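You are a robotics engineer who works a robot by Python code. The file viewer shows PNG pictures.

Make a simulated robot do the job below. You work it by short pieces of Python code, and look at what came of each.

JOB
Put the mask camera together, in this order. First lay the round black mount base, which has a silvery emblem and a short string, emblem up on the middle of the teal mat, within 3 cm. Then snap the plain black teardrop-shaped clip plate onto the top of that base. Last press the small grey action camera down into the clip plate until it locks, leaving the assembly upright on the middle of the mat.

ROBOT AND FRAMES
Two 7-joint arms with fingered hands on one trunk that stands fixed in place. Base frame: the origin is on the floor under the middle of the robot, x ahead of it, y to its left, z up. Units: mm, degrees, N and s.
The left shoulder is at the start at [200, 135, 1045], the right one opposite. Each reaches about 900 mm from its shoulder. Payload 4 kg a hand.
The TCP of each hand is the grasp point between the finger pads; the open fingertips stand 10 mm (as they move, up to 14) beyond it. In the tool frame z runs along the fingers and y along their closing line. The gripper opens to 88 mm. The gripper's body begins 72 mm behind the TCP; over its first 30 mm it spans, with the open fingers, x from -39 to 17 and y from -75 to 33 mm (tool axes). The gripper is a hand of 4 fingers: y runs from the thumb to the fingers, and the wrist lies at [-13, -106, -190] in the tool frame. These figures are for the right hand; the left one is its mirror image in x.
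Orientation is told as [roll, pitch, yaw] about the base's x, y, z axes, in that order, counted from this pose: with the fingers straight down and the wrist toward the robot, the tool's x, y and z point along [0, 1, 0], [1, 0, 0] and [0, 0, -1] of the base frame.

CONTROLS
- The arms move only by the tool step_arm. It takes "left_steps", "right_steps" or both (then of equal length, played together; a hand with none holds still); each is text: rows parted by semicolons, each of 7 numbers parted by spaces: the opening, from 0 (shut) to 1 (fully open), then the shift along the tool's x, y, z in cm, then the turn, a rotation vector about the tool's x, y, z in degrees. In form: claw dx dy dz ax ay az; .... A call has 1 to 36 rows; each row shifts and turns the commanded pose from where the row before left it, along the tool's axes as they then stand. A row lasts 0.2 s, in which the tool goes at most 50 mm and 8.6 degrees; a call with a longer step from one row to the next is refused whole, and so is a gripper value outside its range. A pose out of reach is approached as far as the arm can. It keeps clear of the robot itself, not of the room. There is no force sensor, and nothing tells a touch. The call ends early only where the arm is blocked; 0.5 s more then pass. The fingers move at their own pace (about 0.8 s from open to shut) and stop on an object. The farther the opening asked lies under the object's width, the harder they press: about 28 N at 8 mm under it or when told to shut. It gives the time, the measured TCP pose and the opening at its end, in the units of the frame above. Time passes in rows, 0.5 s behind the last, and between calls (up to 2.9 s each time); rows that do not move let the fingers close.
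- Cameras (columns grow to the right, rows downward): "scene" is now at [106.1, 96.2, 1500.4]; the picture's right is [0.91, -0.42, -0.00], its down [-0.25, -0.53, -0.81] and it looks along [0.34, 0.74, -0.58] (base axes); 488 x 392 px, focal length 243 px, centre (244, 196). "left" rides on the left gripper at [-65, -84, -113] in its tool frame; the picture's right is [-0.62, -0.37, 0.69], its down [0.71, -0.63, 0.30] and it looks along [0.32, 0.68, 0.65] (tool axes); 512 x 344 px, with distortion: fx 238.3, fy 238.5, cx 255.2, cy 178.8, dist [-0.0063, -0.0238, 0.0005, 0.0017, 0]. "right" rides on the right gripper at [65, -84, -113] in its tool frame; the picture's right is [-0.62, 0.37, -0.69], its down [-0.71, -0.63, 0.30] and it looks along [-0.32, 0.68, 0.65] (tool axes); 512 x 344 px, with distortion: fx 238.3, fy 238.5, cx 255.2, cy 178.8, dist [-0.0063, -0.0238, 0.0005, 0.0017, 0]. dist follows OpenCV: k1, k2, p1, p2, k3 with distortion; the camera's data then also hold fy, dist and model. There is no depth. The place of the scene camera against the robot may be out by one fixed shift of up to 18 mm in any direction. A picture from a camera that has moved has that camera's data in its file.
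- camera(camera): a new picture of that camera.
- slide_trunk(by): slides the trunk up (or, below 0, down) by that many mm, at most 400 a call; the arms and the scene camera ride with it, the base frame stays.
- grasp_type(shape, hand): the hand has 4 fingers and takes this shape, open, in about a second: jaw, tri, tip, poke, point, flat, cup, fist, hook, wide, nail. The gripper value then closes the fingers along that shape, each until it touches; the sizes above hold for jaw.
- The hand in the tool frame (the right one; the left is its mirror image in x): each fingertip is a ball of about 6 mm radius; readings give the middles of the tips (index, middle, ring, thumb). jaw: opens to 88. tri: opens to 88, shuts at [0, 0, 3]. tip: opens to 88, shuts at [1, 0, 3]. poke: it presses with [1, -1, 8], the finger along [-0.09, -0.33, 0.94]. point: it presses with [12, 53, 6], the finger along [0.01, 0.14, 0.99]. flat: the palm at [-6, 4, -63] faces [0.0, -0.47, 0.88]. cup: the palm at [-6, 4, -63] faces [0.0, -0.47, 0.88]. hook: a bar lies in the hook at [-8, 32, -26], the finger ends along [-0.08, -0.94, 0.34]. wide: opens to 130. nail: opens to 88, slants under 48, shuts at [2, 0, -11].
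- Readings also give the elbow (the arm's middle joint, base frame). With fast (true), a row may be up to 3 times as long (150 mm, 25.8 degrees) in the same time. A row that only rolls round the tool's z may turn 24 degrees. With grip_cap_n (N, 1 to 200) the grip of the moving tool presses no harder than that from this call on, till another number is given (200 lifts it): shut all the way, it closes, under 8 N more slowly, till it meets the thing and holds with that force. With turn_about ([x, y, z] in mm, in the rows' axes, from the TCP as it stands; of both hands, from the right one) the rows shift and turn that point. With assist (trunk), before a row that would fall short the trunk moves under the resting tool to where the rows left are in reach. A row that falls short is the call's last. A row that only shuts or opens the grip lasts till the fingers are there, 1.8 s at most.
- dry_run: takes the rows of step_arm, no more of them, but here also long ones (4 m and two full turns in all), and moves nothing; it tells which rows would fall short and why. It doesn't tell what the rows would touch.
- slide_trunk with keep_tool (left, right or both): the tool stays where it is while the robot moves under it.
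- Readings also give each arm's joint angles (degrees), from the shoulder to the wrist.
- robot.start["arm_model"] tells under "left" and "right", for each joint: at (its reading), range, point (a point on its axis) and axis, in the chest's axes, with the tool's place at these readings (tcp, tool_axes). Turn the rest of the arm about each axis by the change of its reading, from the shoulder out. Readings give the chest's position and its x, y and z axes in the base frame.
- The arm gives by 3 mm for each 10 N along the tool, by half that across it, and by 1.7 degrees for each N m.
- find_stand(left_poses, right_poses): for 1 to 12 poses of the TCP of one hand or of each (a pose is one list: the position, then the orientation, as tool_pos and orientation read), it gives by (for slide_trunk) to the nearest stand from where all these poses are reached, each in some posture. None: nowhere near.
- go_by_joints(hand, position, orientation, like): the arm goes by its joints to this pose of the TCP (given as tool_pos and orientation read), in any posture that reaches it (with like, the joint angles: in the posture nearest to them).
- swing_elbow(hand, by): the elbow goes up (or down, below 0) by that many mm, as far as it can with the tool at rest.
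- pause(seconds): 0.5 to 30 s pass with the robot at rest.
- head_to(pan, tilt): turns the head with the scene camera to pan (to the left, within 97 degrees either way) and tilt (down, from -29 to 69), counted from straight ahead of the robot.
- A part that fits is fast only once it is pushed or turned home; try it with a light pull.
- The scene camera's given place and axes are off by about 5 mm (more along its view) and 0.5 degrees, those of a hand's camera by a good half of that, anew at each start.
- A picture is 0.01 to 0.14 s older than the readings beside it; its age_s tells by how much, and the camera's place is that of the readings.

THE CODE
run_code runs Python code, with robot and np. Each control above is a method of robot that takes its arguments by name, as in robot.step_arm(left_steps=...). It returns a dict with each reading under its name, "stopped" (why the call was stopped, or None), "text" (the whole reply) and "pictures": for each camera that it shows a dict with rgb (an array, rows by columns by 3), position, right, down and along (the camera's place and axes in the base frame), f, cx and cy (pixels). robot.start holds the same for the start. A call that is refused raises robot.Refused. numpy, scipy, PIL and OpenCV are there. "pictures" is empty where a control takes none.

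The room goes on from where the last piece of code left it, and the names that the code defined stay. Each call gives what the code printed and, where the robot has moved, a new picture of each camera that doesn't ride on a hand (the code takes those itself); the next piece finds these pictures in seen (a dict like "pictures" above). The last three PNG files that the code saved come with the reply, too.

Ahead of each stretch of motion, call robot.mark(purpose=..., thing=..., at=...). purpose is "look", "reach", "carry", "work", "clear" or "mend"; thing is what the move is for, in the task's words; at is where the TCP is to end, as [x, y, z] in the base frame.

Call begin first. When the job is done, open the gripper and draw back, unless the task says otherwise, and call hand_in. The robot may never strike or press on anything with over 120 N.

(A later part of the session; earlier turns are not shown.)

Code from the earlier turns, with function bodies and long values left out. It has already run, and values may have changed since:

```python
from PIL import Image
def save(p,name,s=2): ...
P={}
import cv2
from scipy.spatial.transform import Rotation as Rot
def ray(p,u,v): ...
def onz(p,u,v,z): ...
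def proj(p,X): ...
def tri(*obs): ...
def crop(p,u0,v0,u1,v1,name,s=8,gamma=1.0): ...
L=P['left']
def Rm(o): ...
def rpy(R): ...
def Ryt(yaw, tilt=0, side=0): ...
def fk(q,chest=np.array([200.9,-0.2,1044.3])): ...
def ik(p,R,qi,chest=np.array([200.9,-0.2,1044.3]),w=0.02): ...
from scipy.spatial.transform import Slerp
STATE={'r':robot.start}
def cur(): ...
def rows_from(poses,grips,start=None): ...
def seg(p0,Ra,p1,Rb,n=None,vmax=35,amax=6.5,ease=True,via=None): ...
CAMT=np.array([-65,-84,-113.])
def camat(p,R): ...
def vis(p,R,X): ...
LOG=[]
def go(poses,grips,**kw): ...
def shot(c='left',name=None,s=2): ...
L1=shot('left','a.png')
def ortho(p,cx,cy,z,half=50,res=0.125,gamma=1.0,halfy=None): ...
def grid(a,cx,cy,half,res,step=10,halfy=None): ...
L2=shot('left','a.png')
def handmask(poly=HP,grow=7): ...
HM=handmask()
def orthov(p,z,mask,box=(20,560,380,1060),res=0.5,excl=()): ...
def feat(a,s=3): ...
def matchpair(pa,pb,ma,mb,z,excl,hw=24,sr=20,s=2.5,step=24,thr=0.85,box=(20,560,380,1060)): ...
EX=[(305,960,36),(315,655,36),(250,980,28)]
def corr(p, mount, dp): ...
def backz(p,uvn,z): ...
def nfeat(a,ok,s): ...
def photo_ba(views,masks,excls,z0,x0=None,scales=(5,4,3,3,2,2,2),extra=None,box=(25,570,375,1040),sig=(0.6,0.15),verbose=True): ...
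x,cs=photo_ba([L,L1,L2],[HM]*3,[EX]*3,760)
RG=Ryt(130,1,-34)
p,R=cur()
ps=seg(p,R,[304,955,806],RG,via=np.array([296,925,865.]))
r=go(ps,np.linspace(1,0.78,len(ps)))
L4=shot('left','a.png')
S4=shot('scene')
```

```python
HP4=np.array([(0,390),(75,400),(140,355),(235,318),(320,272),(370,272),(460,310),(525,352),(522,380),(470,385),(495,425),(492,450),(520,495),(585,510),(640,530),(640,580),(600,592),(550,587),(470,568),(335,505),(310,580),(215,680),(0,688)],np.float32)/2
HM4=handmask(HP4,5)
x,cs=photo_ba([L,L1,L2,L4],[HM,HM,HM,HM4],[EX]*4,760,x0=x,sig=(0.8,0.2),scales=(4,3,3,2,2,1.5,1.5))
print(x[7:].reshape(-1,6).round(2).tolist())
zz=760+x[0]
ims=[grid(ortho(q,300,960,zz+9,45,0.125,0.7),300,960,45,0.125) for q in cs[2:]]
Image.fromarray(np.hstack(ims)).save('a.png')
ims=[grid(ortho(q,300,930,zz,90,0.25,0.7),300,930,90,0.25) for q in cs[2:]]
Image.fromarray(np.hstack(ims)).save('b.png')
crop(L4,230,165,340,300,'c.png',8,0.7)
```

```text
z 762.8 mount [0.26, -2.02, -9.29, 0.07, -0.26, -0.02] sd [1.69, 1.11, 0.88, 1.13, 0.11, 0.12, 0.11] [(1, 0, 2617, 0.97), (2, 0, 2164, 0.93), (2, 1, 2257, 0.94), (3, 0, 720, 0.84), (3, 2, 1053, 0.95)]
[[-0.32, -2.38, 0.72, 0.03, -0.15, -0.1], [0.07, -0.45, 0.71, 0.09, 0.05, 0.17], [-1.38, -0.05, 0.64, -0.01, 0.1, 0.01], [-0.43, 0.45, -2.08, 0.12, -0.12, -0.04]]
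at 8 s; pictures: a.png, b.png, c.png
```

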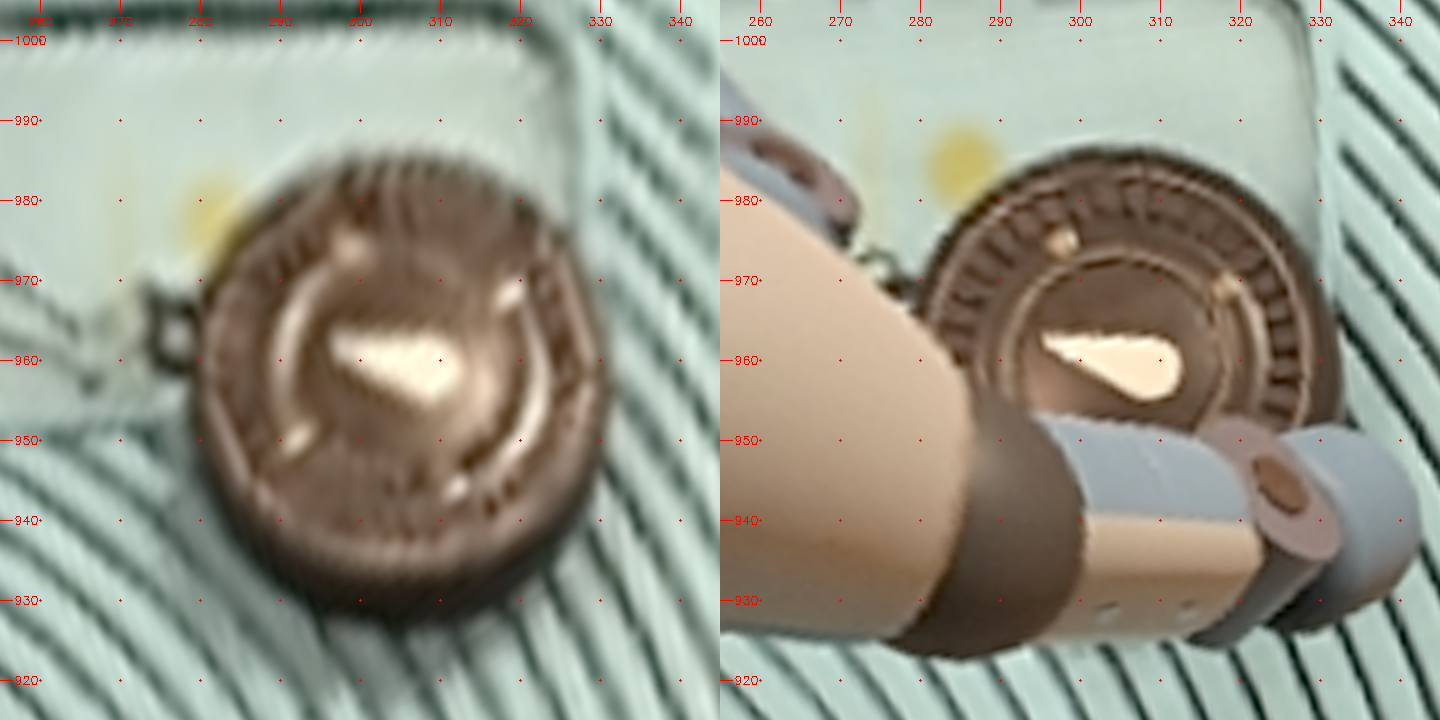

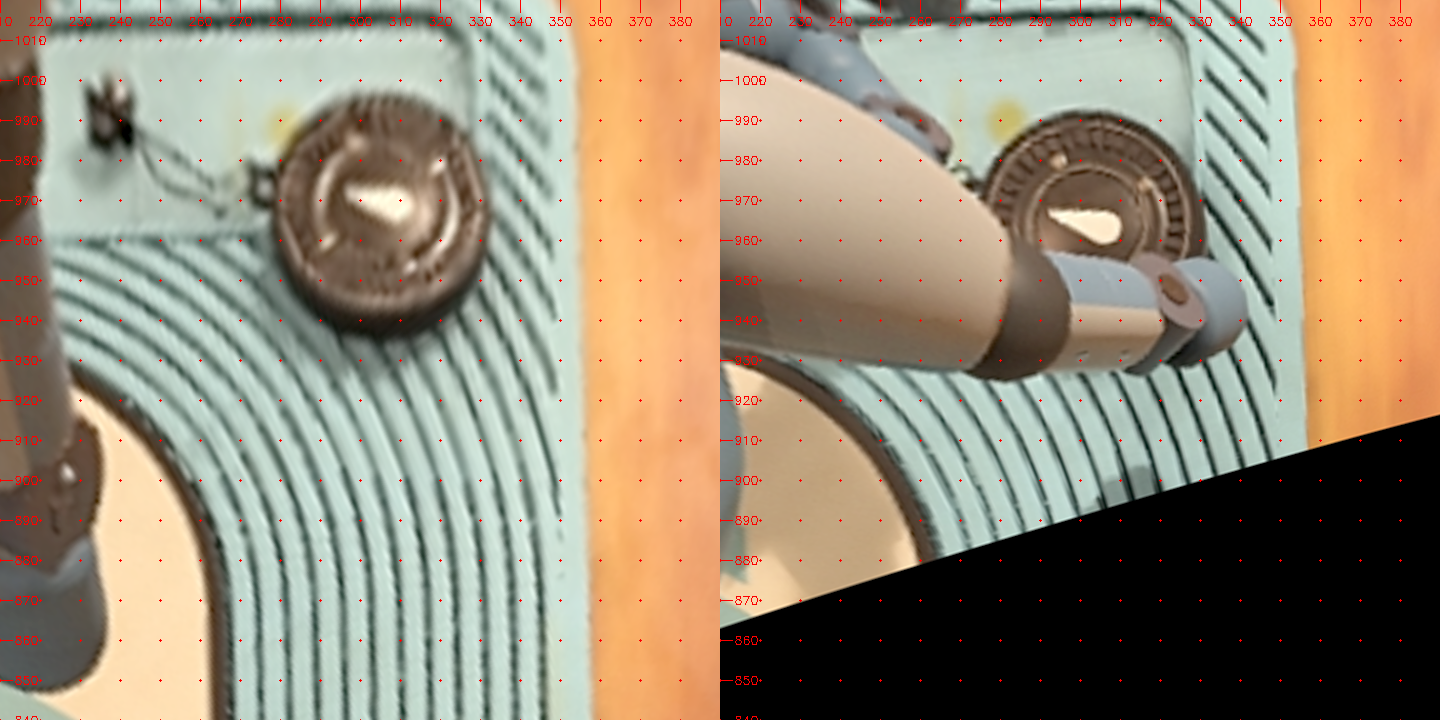

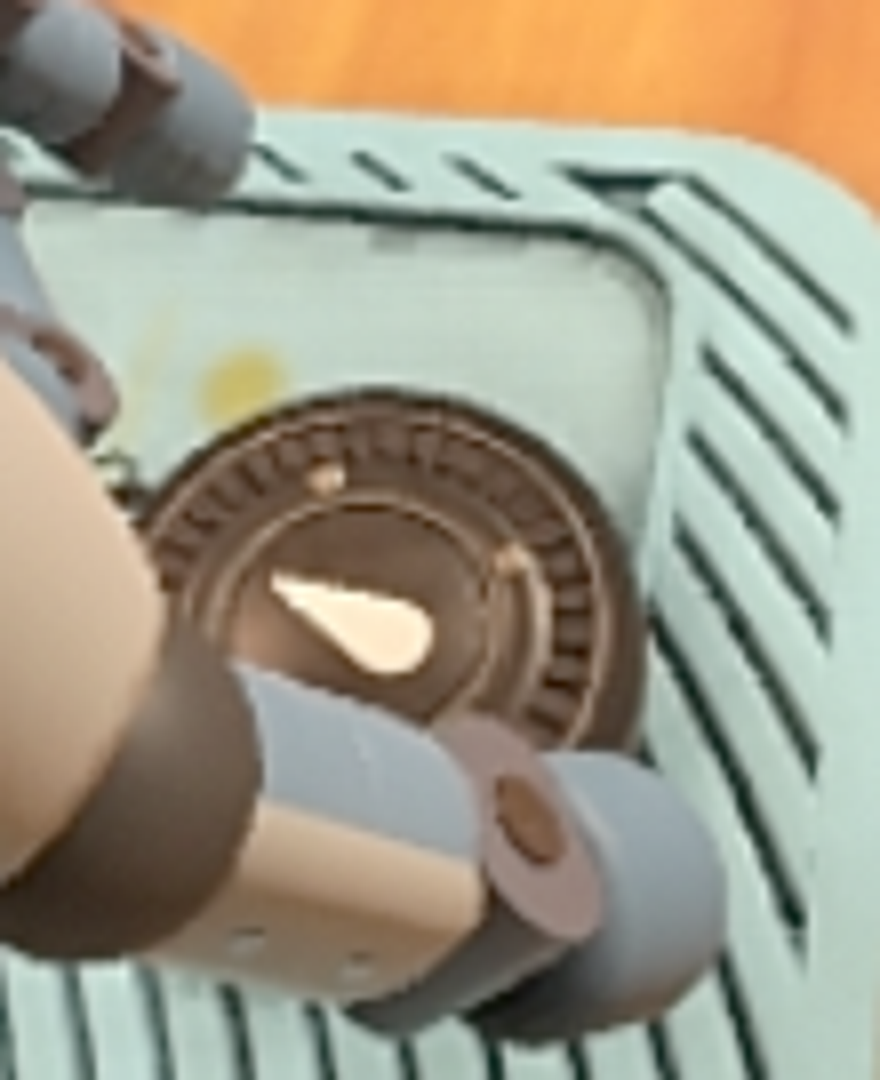

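```python
V=[L,L1,L2,L4];Mk=[HM,HM,HM,HM4]
for fs in (0.985,1.0,1.015):
    VV=[dict(v,f=v['f']*fs,fy=v['fy']*fs) for v in V]
    xx,cc=photo_ba(VV,Mk,[EX]*4,760,x0=x,sig=(0.8,0.2),scales=(3,2,2,1.5,1.5))
    print(fs,xx[7:].reshape(-1,6).round(1).tolist(),'prior cost',round(float(((xx[7:].reshape(-1,6)/([0.8]*3+[0.2]*3))**2).sum()),1))
    print('  centre',onz(cc[3],*proj(cs[3],[305.3,960.3,zz+9])[0],760+xx[0]+9))
for c,p_,r_ in LOG:
    if c=='left':
        R_=Rm(r_['left_orientation']);print(R_.T@(p_['position']-np.array(r_['left_tool_pos'])),(R_.T@p_['along']).round(3).tolist(),p_['age_s'], fk(np.array(r_['left_joint angles']),np.array(r_['chest position']))[0]-r_['left_tool_pos'])
a=np.asarray(P['left']['rgb']).astype(np.uint8);b=np.asarray(P['right']['rgb']).astype(np.uint8)[:,::-1]
b=np.roll(b,-2,axis=1)
Image.fromarray(np.hstack([cv2.resize(i[130:330,150:340],None,fx=4,fy=4,interpolation=cv2.INTER_CUBIC) for i in (a,b)])).save('a.png')
```

```text
z 762.5 mount [-0.29, -2.28, -7.39, 0.08, -0.24, -0.11] sd [1.68, 1.1, 0.87, 1.12, 0.11, 0.12, 0.11] [(1, 0, 2628, 0.97), (2, 0, 2190, 0.92), (2, 1, 2279, 0.94), (3, 0, 736, 0.83), (3, 2, 1068, 0.95)]
0.985 [[-0.4, -2.3, 0.4, -0.1, -0.3, -0.2], [0.1, -0.5, 0.9, 0.0, 0.1, 0.2], [-1.3, 0.1, 0.8, -0.0, 0.2, 0.1], [-0.4, 0.6, -2.1, 0.1, -0.1, -0.0]] prior cost 28.8
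  centre [304.9 960.5 771.5]
code12:11: RuntimeWarning: overflow encountered in cast
  uv=proj(p,W).astype(np.float32)
z 763.3 mount [-0.01, -2.22, -9.38, 0.04, -0.25, -0.04] sd [1.68, 1.11, 0.88, 1.13, 0.11, 0.12, 0.11] [(1, 0, 2619, 0.97), (2, 0, 2166, 0.93), (2, 1, 2253, 0.94), (3, 0, 721, 0.84), (3, 2, 1053, 0.95)]
1.0 [[-0.2, -2.3, 0.8, 0.0, -0.2, -0.1], [0.1, -0.5, 0.7, 0.1, 0.0, 0.2], [-1.4, -0.1, 0.7, -0.0, 0.1, 0.0], [-0.4, 0.4, -2.1, 0.1, -0.1, -0.0]] prior cost 25.1
  centre [305.3 960.  772.3]
z 764.4 mount [-0.01, -2.66, -11.33, -0.09, -0.33, -0.09] sd [1.69, 1.11, 0.88, 1.13, 0.11, 0.12, 0.11] [(1, 0, 2608, 0.96), (2, 0, 2147, 0.93), (2, 1, 2234, 0.94), (3, 0, 714, 0.84), (3, 2, 1052, 0.94)]
1.015 [[0.0, -2.3, 1.0, 0.1, -0.1, -0.0], [0.1, -0.7, 0.6, 0.2, -0.0, 0.2], [-1.4, -0.4, 0.7, -0.0, 0.0, -0.0], [-0.5, 0.4, -2.3, 0.1, -0.2, -0.1]] prior cost 26.8
  centre [305.3 959.5 773.4]
[ -63.4  -83.1 -112.7] [0.323, 0.686, 0.652] 0.024 [0.1 0.2 0.7]
[ -64.1  -82.  -113.4] [0.324, 0.685, 0.652] 0.014 [-0.7  0.3  1. ]
[ -63.9  -81.9 -113.6] [0.323, 0.685, 0.653] 0.046 [-1.2  0.4  1. ]
[ -66.1  -83.2 -113. ] [0.327, 0.684, 0.652] 0.04 [-0.7 -0.4  1.7]
at 8 s; pictures: a.png
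```

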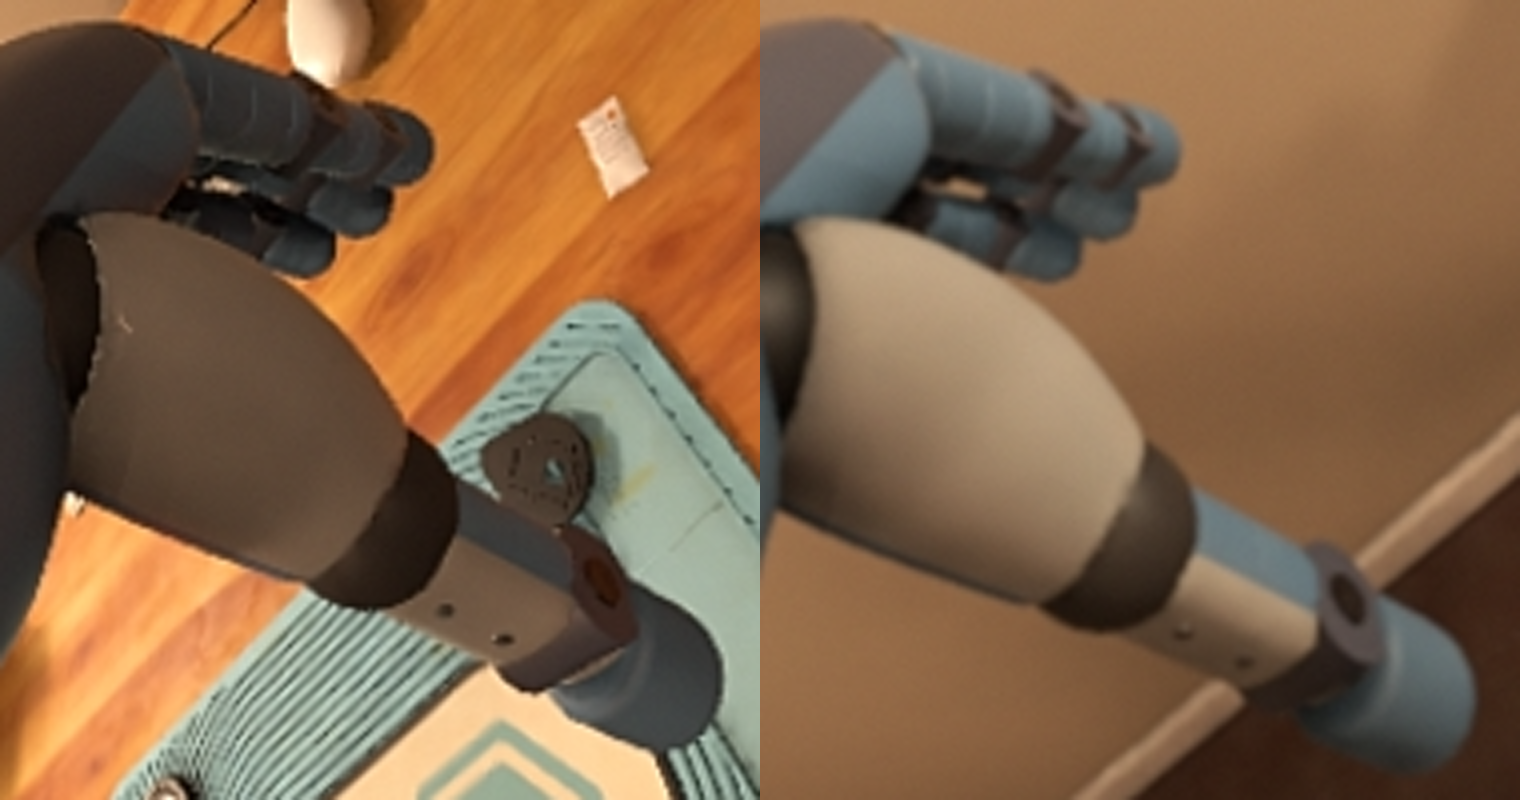

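```python
def tcp_of(c):
    # TCP pose implied by a (corrected) camera pose, undoing the fitted mount
    C=np.stack([c['right'],c['down'],c['along']],1)
    C0=C@Rot.from_rotvec(np.radians(x[4:7])).as_matrix().T
    pos=c['position']-C0@x[1:4]
    R=C0@CN.T
    return pos-R@CAMT,R
_c=[Rm(r_['left_orientation']).T@np.stack([p_['right'],p_['down'],p_['along']],1) for c,p_,r_ in LOG if c=='left']
U_,_,Vt=np.linalg.svd(np.mean(_c,0));CN=U_@Vt;print(CN.round(3).tolist())
pt,Rt=tcp_of(cs[3]);print(pt,rpy(Rt))
p,R=cur()
d=np.array([303.6,958.6,772.0])-pt;print(d)
r=go(seg(p,R,p+d,RG,n=5),0.78)
print(r['left_fingertips'],r['left_joint angles'])
L5=shot('left','a.png');crop(L5,215,150,345,310,'b.png',7,0.7)
```

```text
[[-0.62, 0.715, 0.324], [-0.367, -0.629, 0.685], [0.694, 0.305, 0.652]]
[305.4 957.9 802.6] [-34.5  -1.1 130. ]
[ -1.8   0.7 -30.6]
stopped None | t 10.0 pos [303.2, 956.7, 776.0] ori [-33.6, -0.9, 129.9] w 70.5 | aim [303.7 957.1 773.6] [-34.  -1. 130.]
[[-0.2, 40.3, 3.2], [6.9, -3.1, -39.4], [22.1, -6.2, -46.1], [-1.2, -41.3, 3.2]] [72.5, 93.9, -58.2, 25.7, 64.1, 24.1, 45.0]
at 10 s; pictures: scene, a.png, b.png
```

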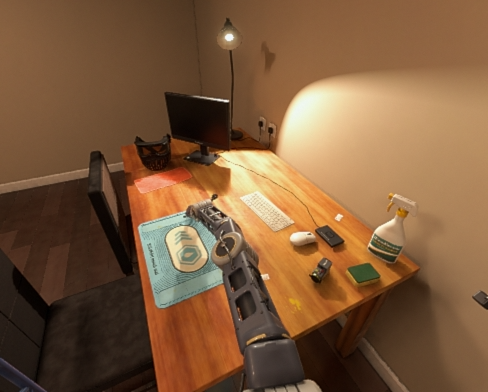

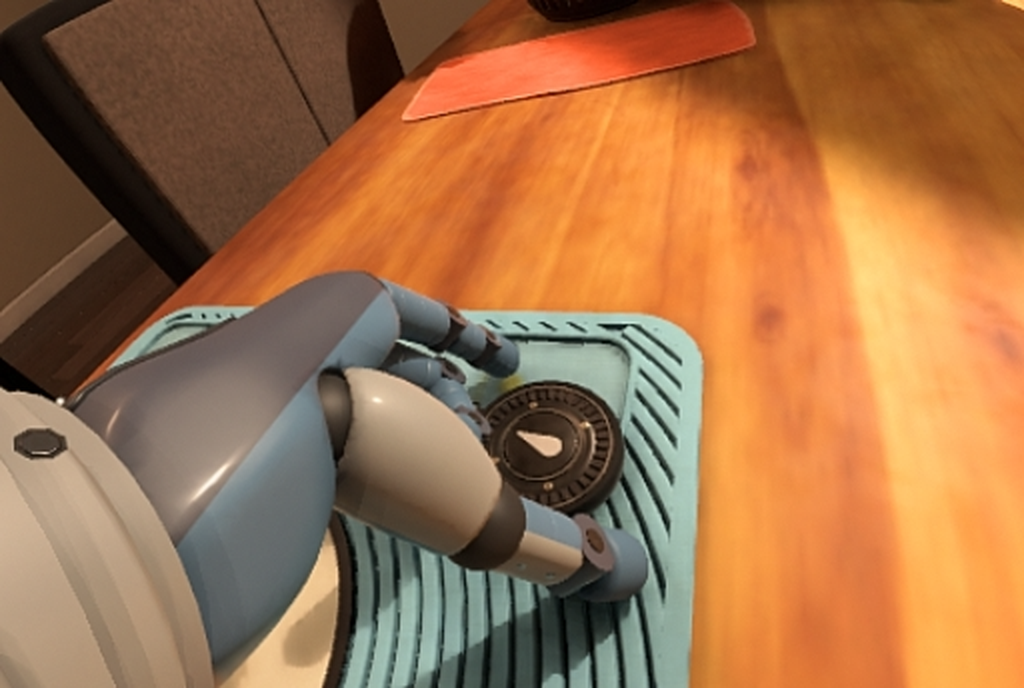

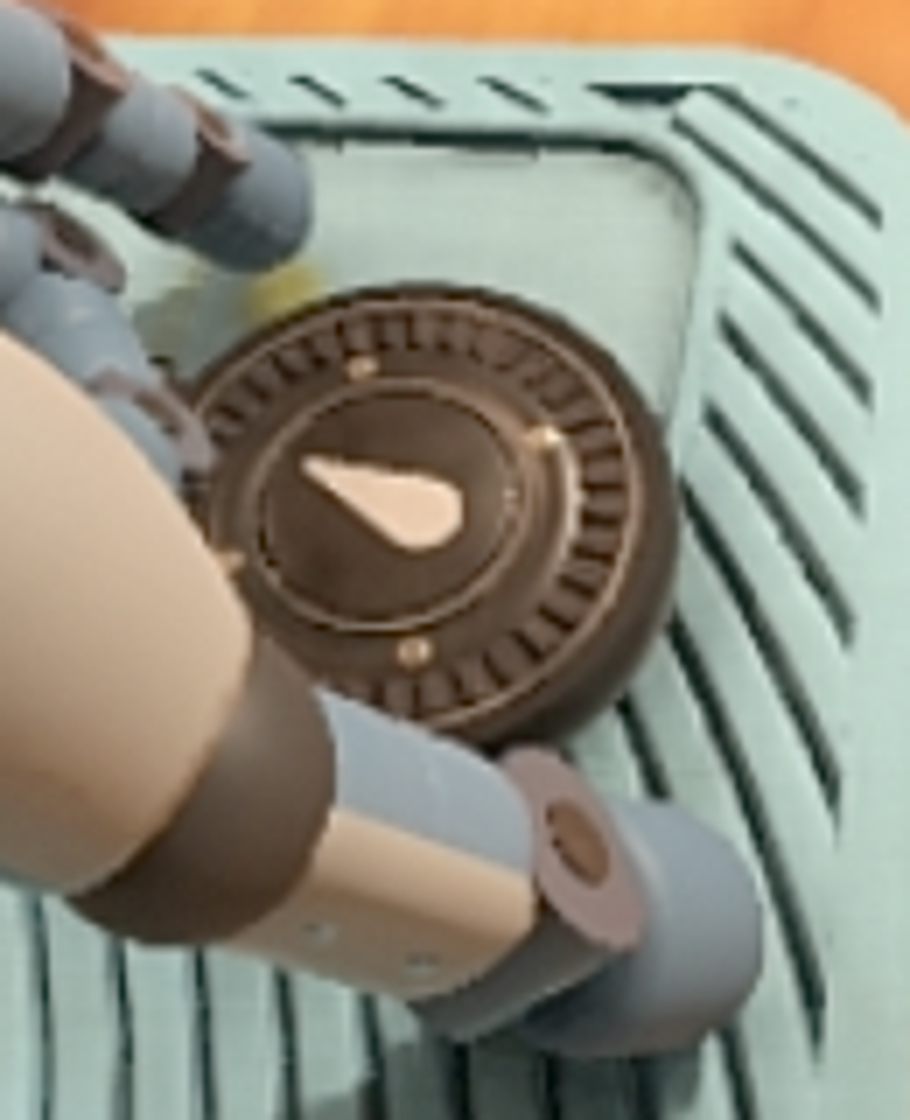

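```python
HP5=np.array([(0,390),(75,400),(140,355),(235,318),(320,272),(370,272),(460,310),(522,345),(520,378),(470,385),(495,425),(492,450),(520,495),(585,510),(645,540),(648,585),(610,605),(550,595),(470,568),(335,505),(310,580),(215,680),(0,688)],np.float32)/2
HM5=handmask(HP5,5)
def fuse(p_,r_):
    # average the camera's pose with the one implied by the TCP reading
    R_=Rm(r_['left_orientation']);C1=R_@CN;pos1=np.array(r_['left_tool_pos'])+R_@CAMT
    C2=np.stack([p_['right'],p_['down'],p_['along']],1)
    U_,_,Vt=np.linalg.svd(C1+C2);C=U_@Vt
    c=dict(p_);c.update(position=(pos1+p_['position'])/2,right=C[:,0],down=C[:,1],along=C[:,2]);return c
LL=[(L,robot.start)]+[(p_,r_) for c,p_,r_ in LOG if c=='left']
V=[fuse(*LL[i]) for i in (0,1,2,4,5)];Mk=[HM,HM,HM,HM4,HM5]
x,cs=photo_ba(V,Mk,[EX]*5,760,x0=x,sig=(0.7,0.17),scales=(3,3,2,2,1.5,1.5))
print(x[7:].reshape(-1,6).round(2).tolist())
zz=760+x[0]
for c,k in ((cs[3],4),(cs[4],5)):
    pt,Rt=tcp_of(c);print(pt,rpy(Rt),[ (pt+Rt@t) for t in np.array(LL[k][1]['left_fingertips'])[[0,3]]])
ims=[grid(ortho(q,303,960,zz+9,50,0.125,0.7),303,960,50,0.125) for q in cs[3:]]
Image.fromarray(np.hstack(ims)).save('a.png')
def drawtips(c,r_,name,box=(215,150,345,310),s=7,pose=None,extra=None):
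    pt,Rt=pose or tcp_of(c)
    im=cv2.resize((((np.asarray(c['rgb'])/255.)**0.7)*255).astype(np.uint8),None,fx=s,fy=s,interpolation=cv2.INTER_CUBIC)
    for t in np.array(r_['left_fingertips']):
        W=pt+Rt@t;uv=proj(c,W)[0];rad=6*238/((W-c['position'])@c['along'])
        cv2.circle(im,(int(uv[0]*s),int(uv[1]*s)),int(rad*s),(0,255,0),1)
    for pts in (extra or []):
        cv2.polylines(im,[(proj(c,pts)*s).astype(np.int32)],False,(255,0,0),1)
    Image.fromarray(im[box[1]*s:box[3]*s,box[0]*s:box[2]*s]).save(name)
def circ(cx,cy,z,r):
    a=np.linspace(0,2*np.pi,60);return np.stack([cx+r*np.cos(a),cy+r*np.sin(a),np.full(60,z)],1)
drawtips(cs[4],LL[5][1],'b.png',extra=[circ(305.3,960,zz,26),circ(305.3,960,zz+9,24)])
```

```text
z 765.0 mount [-0.88, -3.04, -10.28, -0.01, -0.35, -0.09] sd [1.25, 0.74, 0.68, 0.87, 0.09, 0.09, 0.09] [(1, 0, 2619, 0.97), (2, 0, 2176, 0.93), (2, 1, 2268, 0.94), (3, 0, 729, 0.84), (3, 2, 1068, 0.95), (4, 0, 709, 0.82), (4, 2, 1186, 0.91), (4, 3, 959, 0.98)]
[[-0.25, -2.33, 0.74, 0.02, -0.1, -0.05], [-0.03, -0.59, 0.85, 0.17, 0.07, 0.17], [-1.48, -0.52, 1.31, 0.15, 0.16, 0.06], [-0.17, 0.77, -0.81, 0.2, -0.09, -0.06], [-0.36, 0.36, -2.1, -0.0, -0.22, -0.09]]
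[305.6 958.1 803.8] [-34.6  -1.2 130. ] [array([281.8, 990.2, 801.6]), array([331.3, 929.7, 800.9])]
[302.9 957.8 773.2] [-33.8  -0.8 129.9] [array([278.5, 990. , 771.2]), array([331.5, 927.9, 770.7])]
at 10 s; pictures: a.png, b.png
```

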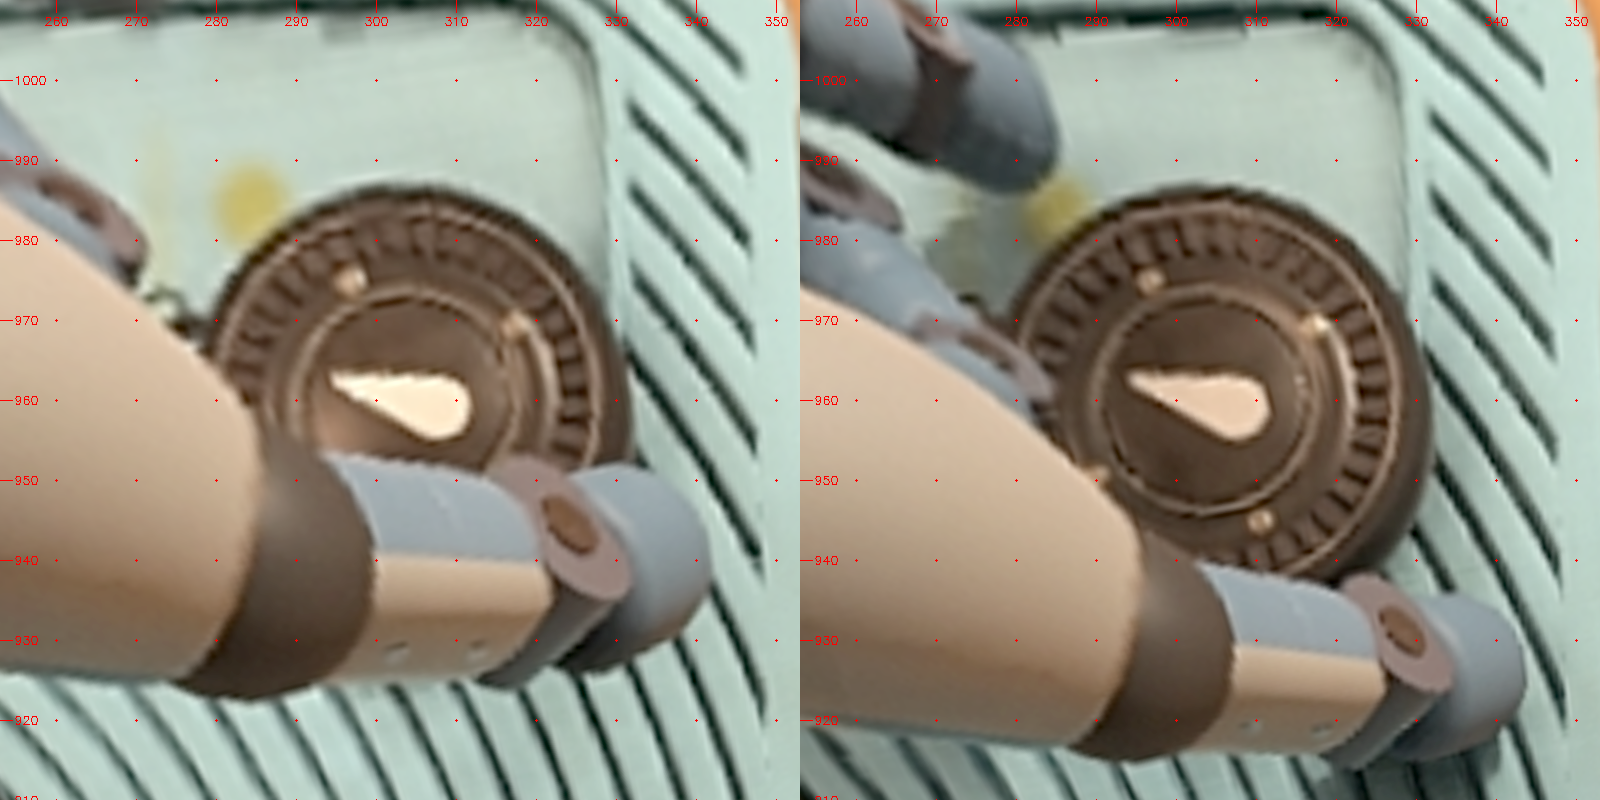

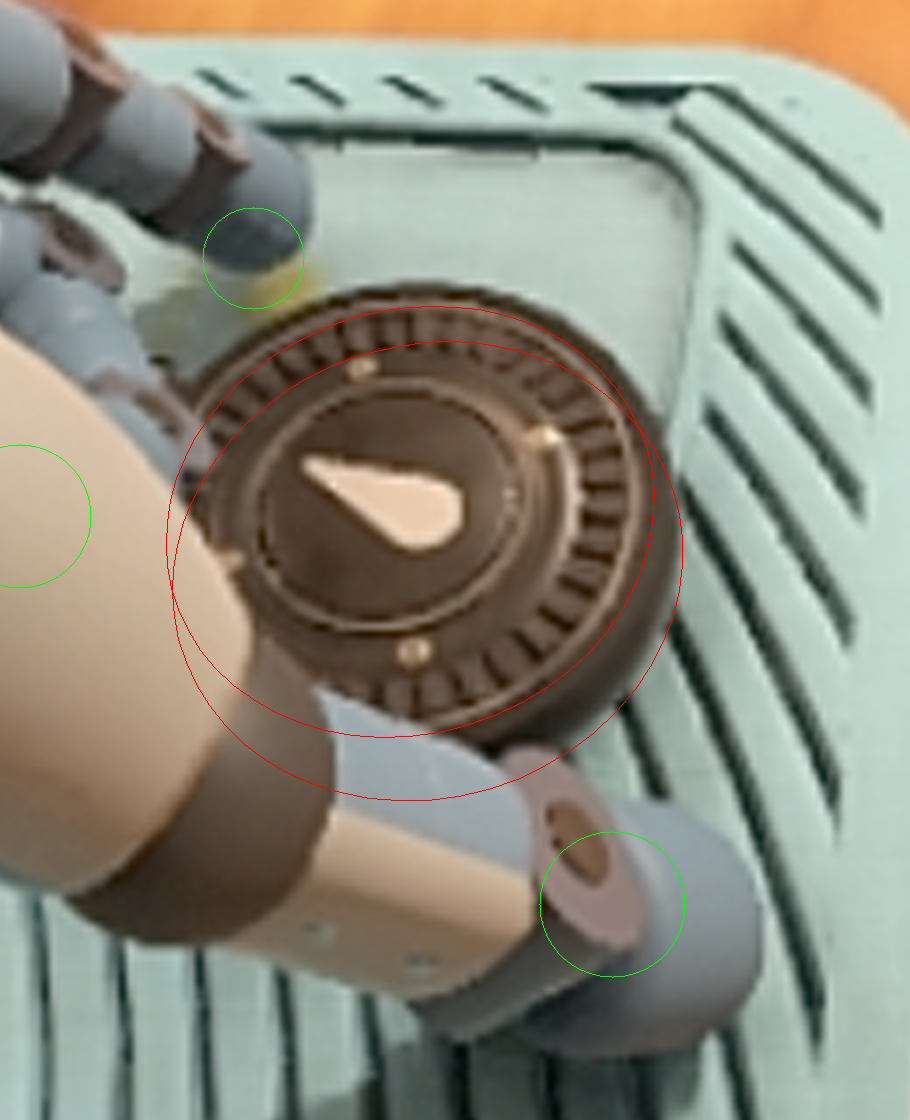

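```python
def rel(d=(0,0,0),dR=None,n=1,ease=True,**kw):
    p,R=cur();R1=R if dR is None else dR@R
    return seg(p,R,p+np.array(d,float),R1,n=n,ease=ease,**kw)
p,R=cur()
dR=Ryt(130,-0.5,-34)@Ryt(130,1,-34).T
ps=rel((0,0,-0.3),dR)
r=go(ps+ps,[0.72,0],grip_cap_n=10)
print(r['left_fingertips'],r['left_joint angles'])
L6=shot('left','a.png');crop(L6,215,150,345,310,'b.png',7,0.7)
```

```text
stopped None | t 11.1 pos [303.2, 957.0, 773.4] ori [-33.7, 0.6, 130.0] w 47.9 | aim [303.2 956.7 775.7] [-33.6   0.6 129.9]
[[0.1, 28.8, 4.1], [7.0, -3.5, -45.6], [20.8, -6.2, -51.6], [-0.7, -31.0, 2.9]] [74.3, 94.8, -59.3, 21.7, 63.2, 26.7, 47.9]
at 11 s; pictures: scene, a.png, b.png
```

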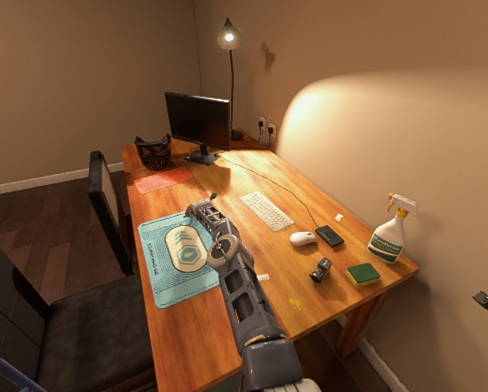

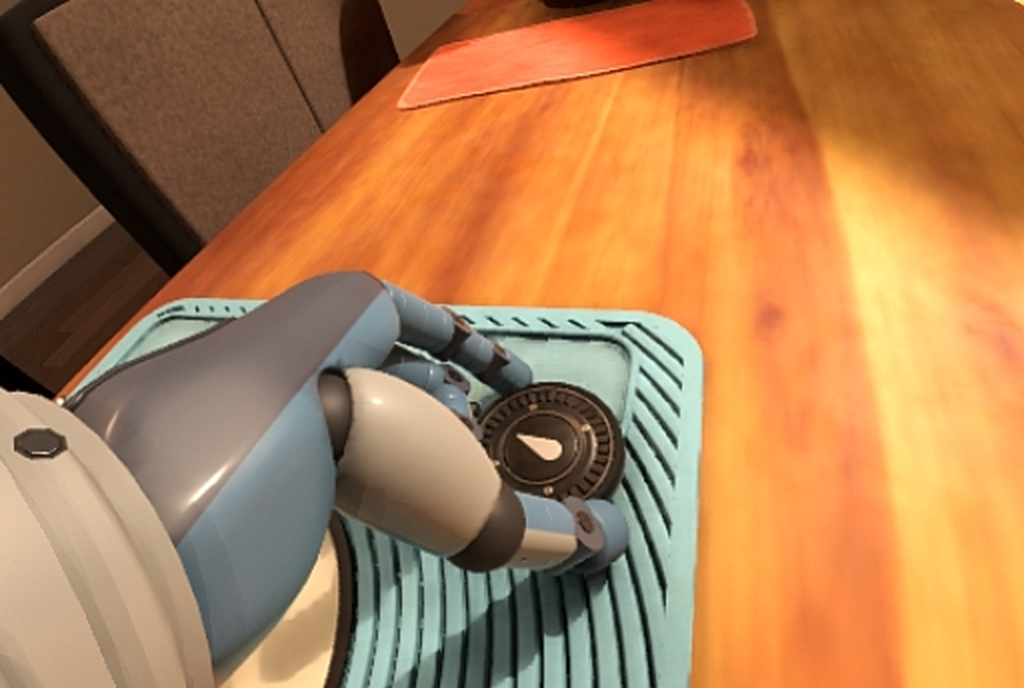

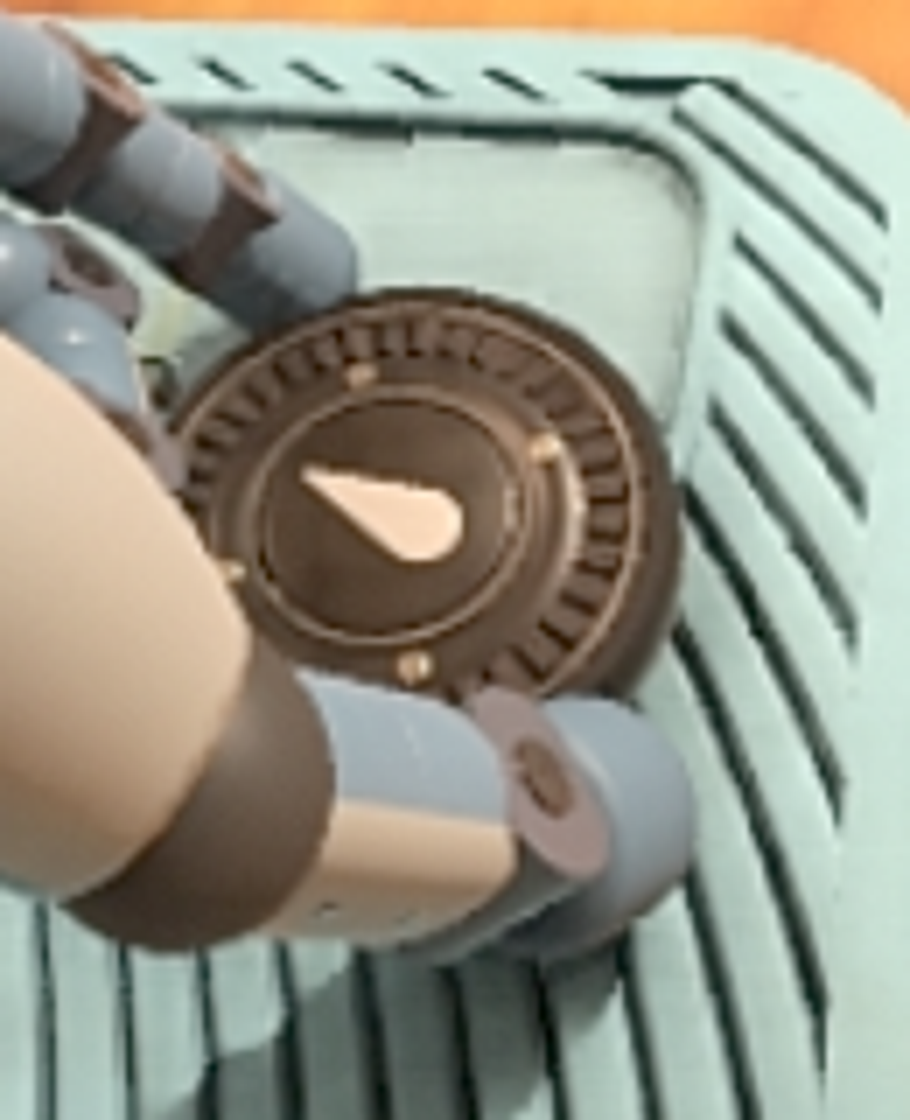

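```python
robot.mark(purpose='carry',thing='round black mount base',at=[197,801,774])
p,R=cur()
ps=[(p+np.array(d),R) for d in ([0,0,4],[0,-0.5,11],[-1,-2,20],[-3,-5,30],[-6,-10,38])]
r=go(ps,0)
print(r['left_fingertips'],r['left_joint angles'])
L7=shot('left','a.png');crop(L7,215,150,345,310,'b.png',7,0.7)
S7=shot('scene');crop(S7,160,170,250,260,'c.png',10,0.8)
```

```text
stopped None | t 12.7 pos [297.0, 947.4, 810.9] ori [-33.8, 0.5, 130.0] w 46.7 | aim [297.2 947.  811.4] [-33.7   0.6 130. ]
[[0.1, 28.8, 4.1], [7.0, -2.9, -48.7], [21.5, -4.1, -55.9], [0.0, -30.9, 1.7]] [69.6, 85.2, -50.0, 39.0, 67.8, 23.2, 31.2]
at 13 s; pictures: scene, a.png, b.png, c.png
```

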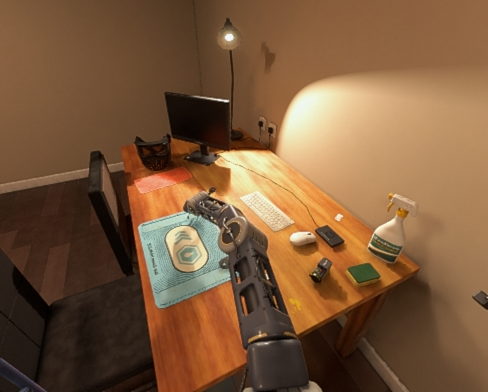

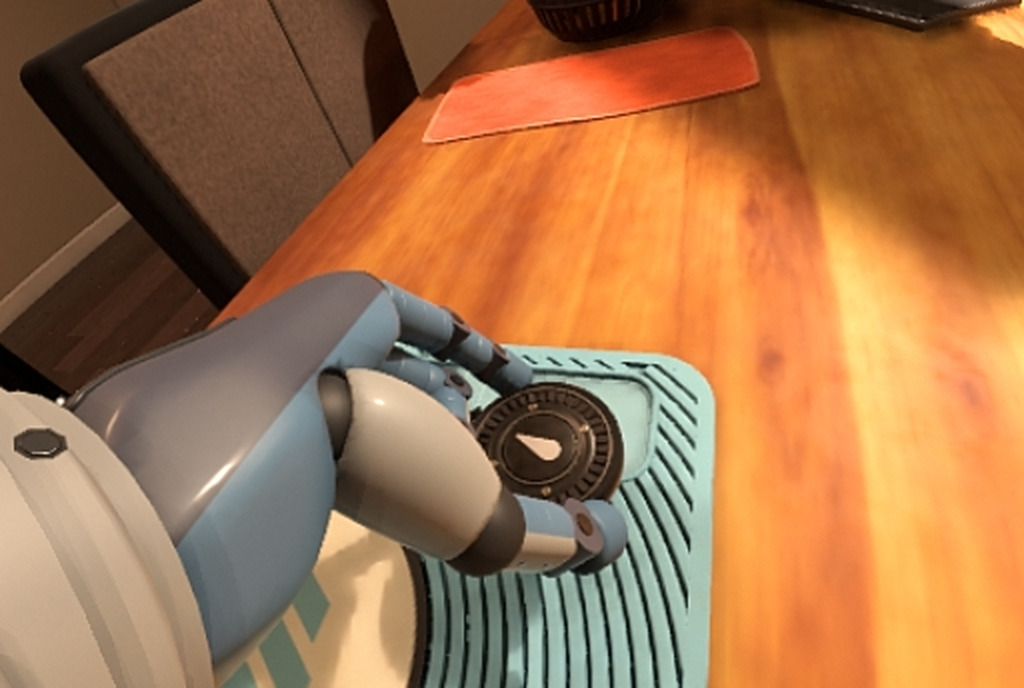

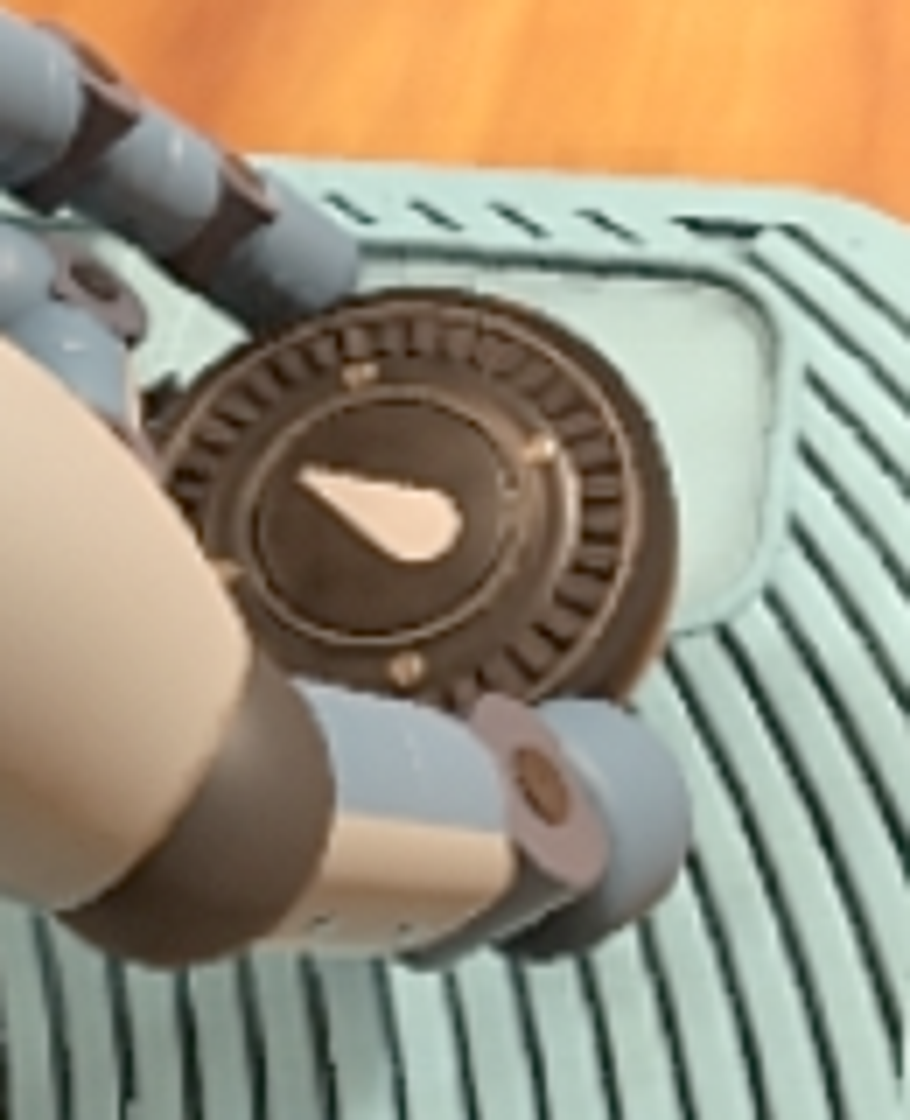

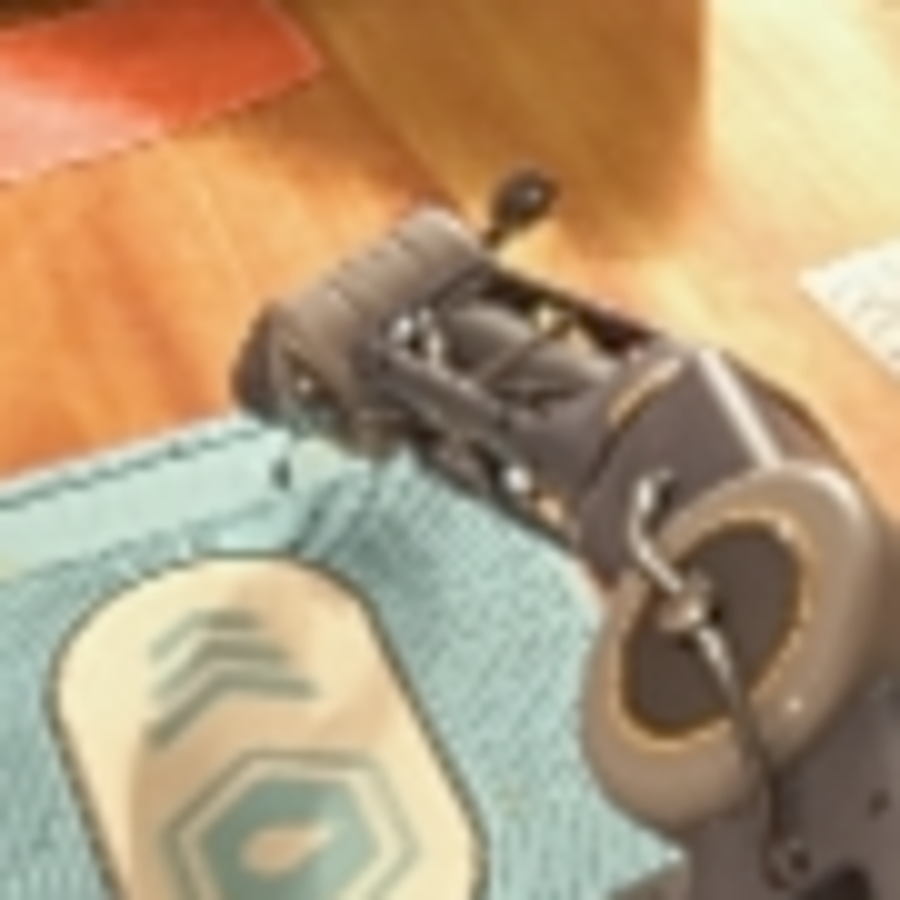

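```python
def bez(Pts,Ra,Rb,n,e0=True,e1=True):
    Pts=np.array(Pts,float);t=np.arange(1,n+1)/n
    s=0.7*(3*t*t-2*t**3)+0.3*t;s=np.clip(s,0,1)
    sl=Slerp([0,1],Rot.from_matrix([Ra,Rb]));out=[]
    for u in s:
        Q=Pts.copy()
        while len(Q)>1:Q=Q[:-1]*(1-u)+Q[1:]*u
        out.append((Q[0],sl(u).as_matrix()))
    return out
def Rz(a): return Rot.from_euler('z',a,degrees=True).as_matrix()
p,R=cur();R1=Rz(-5)@R
ps=bez([p,[250,900,822],[172,850,812],[193.5,805,783]],R,R1,10)+[(np.array([195.7,801.8,778]),R1),(np.array([196.3,800.8,775.5]),R1),(np.array([196.3,800.8,774]),R1)]
print(robot.dry_run(left_steps=rows_from(ps,[0]*len(ps)))['text'])
r=go(ps,0)
print(r['left_fingertips'],r['left_joint angles'])
L8=shot('left','a.png');crop(L8,215,150,345,310,'b.png',7,0.7)
S8=shot('scene');crop(S8,140,200,230,290,'c.png',10,0.8)
```

```text
every row is in reach
left fingertips at the last pose, as now bent (base frame): [[182.0, 826.0, 772.0], [170.0, 781.0, 812.0], [159.0, 770.0, 810.0], [215.0, 776.0, 774.0]]
stopped None | t 16.4 pos [195.5, 799.4, 775.2] ori [-33.7, 0.7, 125.1] w 46.2 | aim [196.3 800.8 774. ] [-33.8   0.5 125. ]
[[0.1, 28.8, 4.1], [7.0, -2.9, -48.7], [21.5, -4.1, -55.9], [0.0, -30.9, 1.7]] [68.3, 69.0, -39.4, 91.6, 140.2, 34.1, -66.4]
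at 16 s; pictures: scene, a.png, b.png, c.png
```

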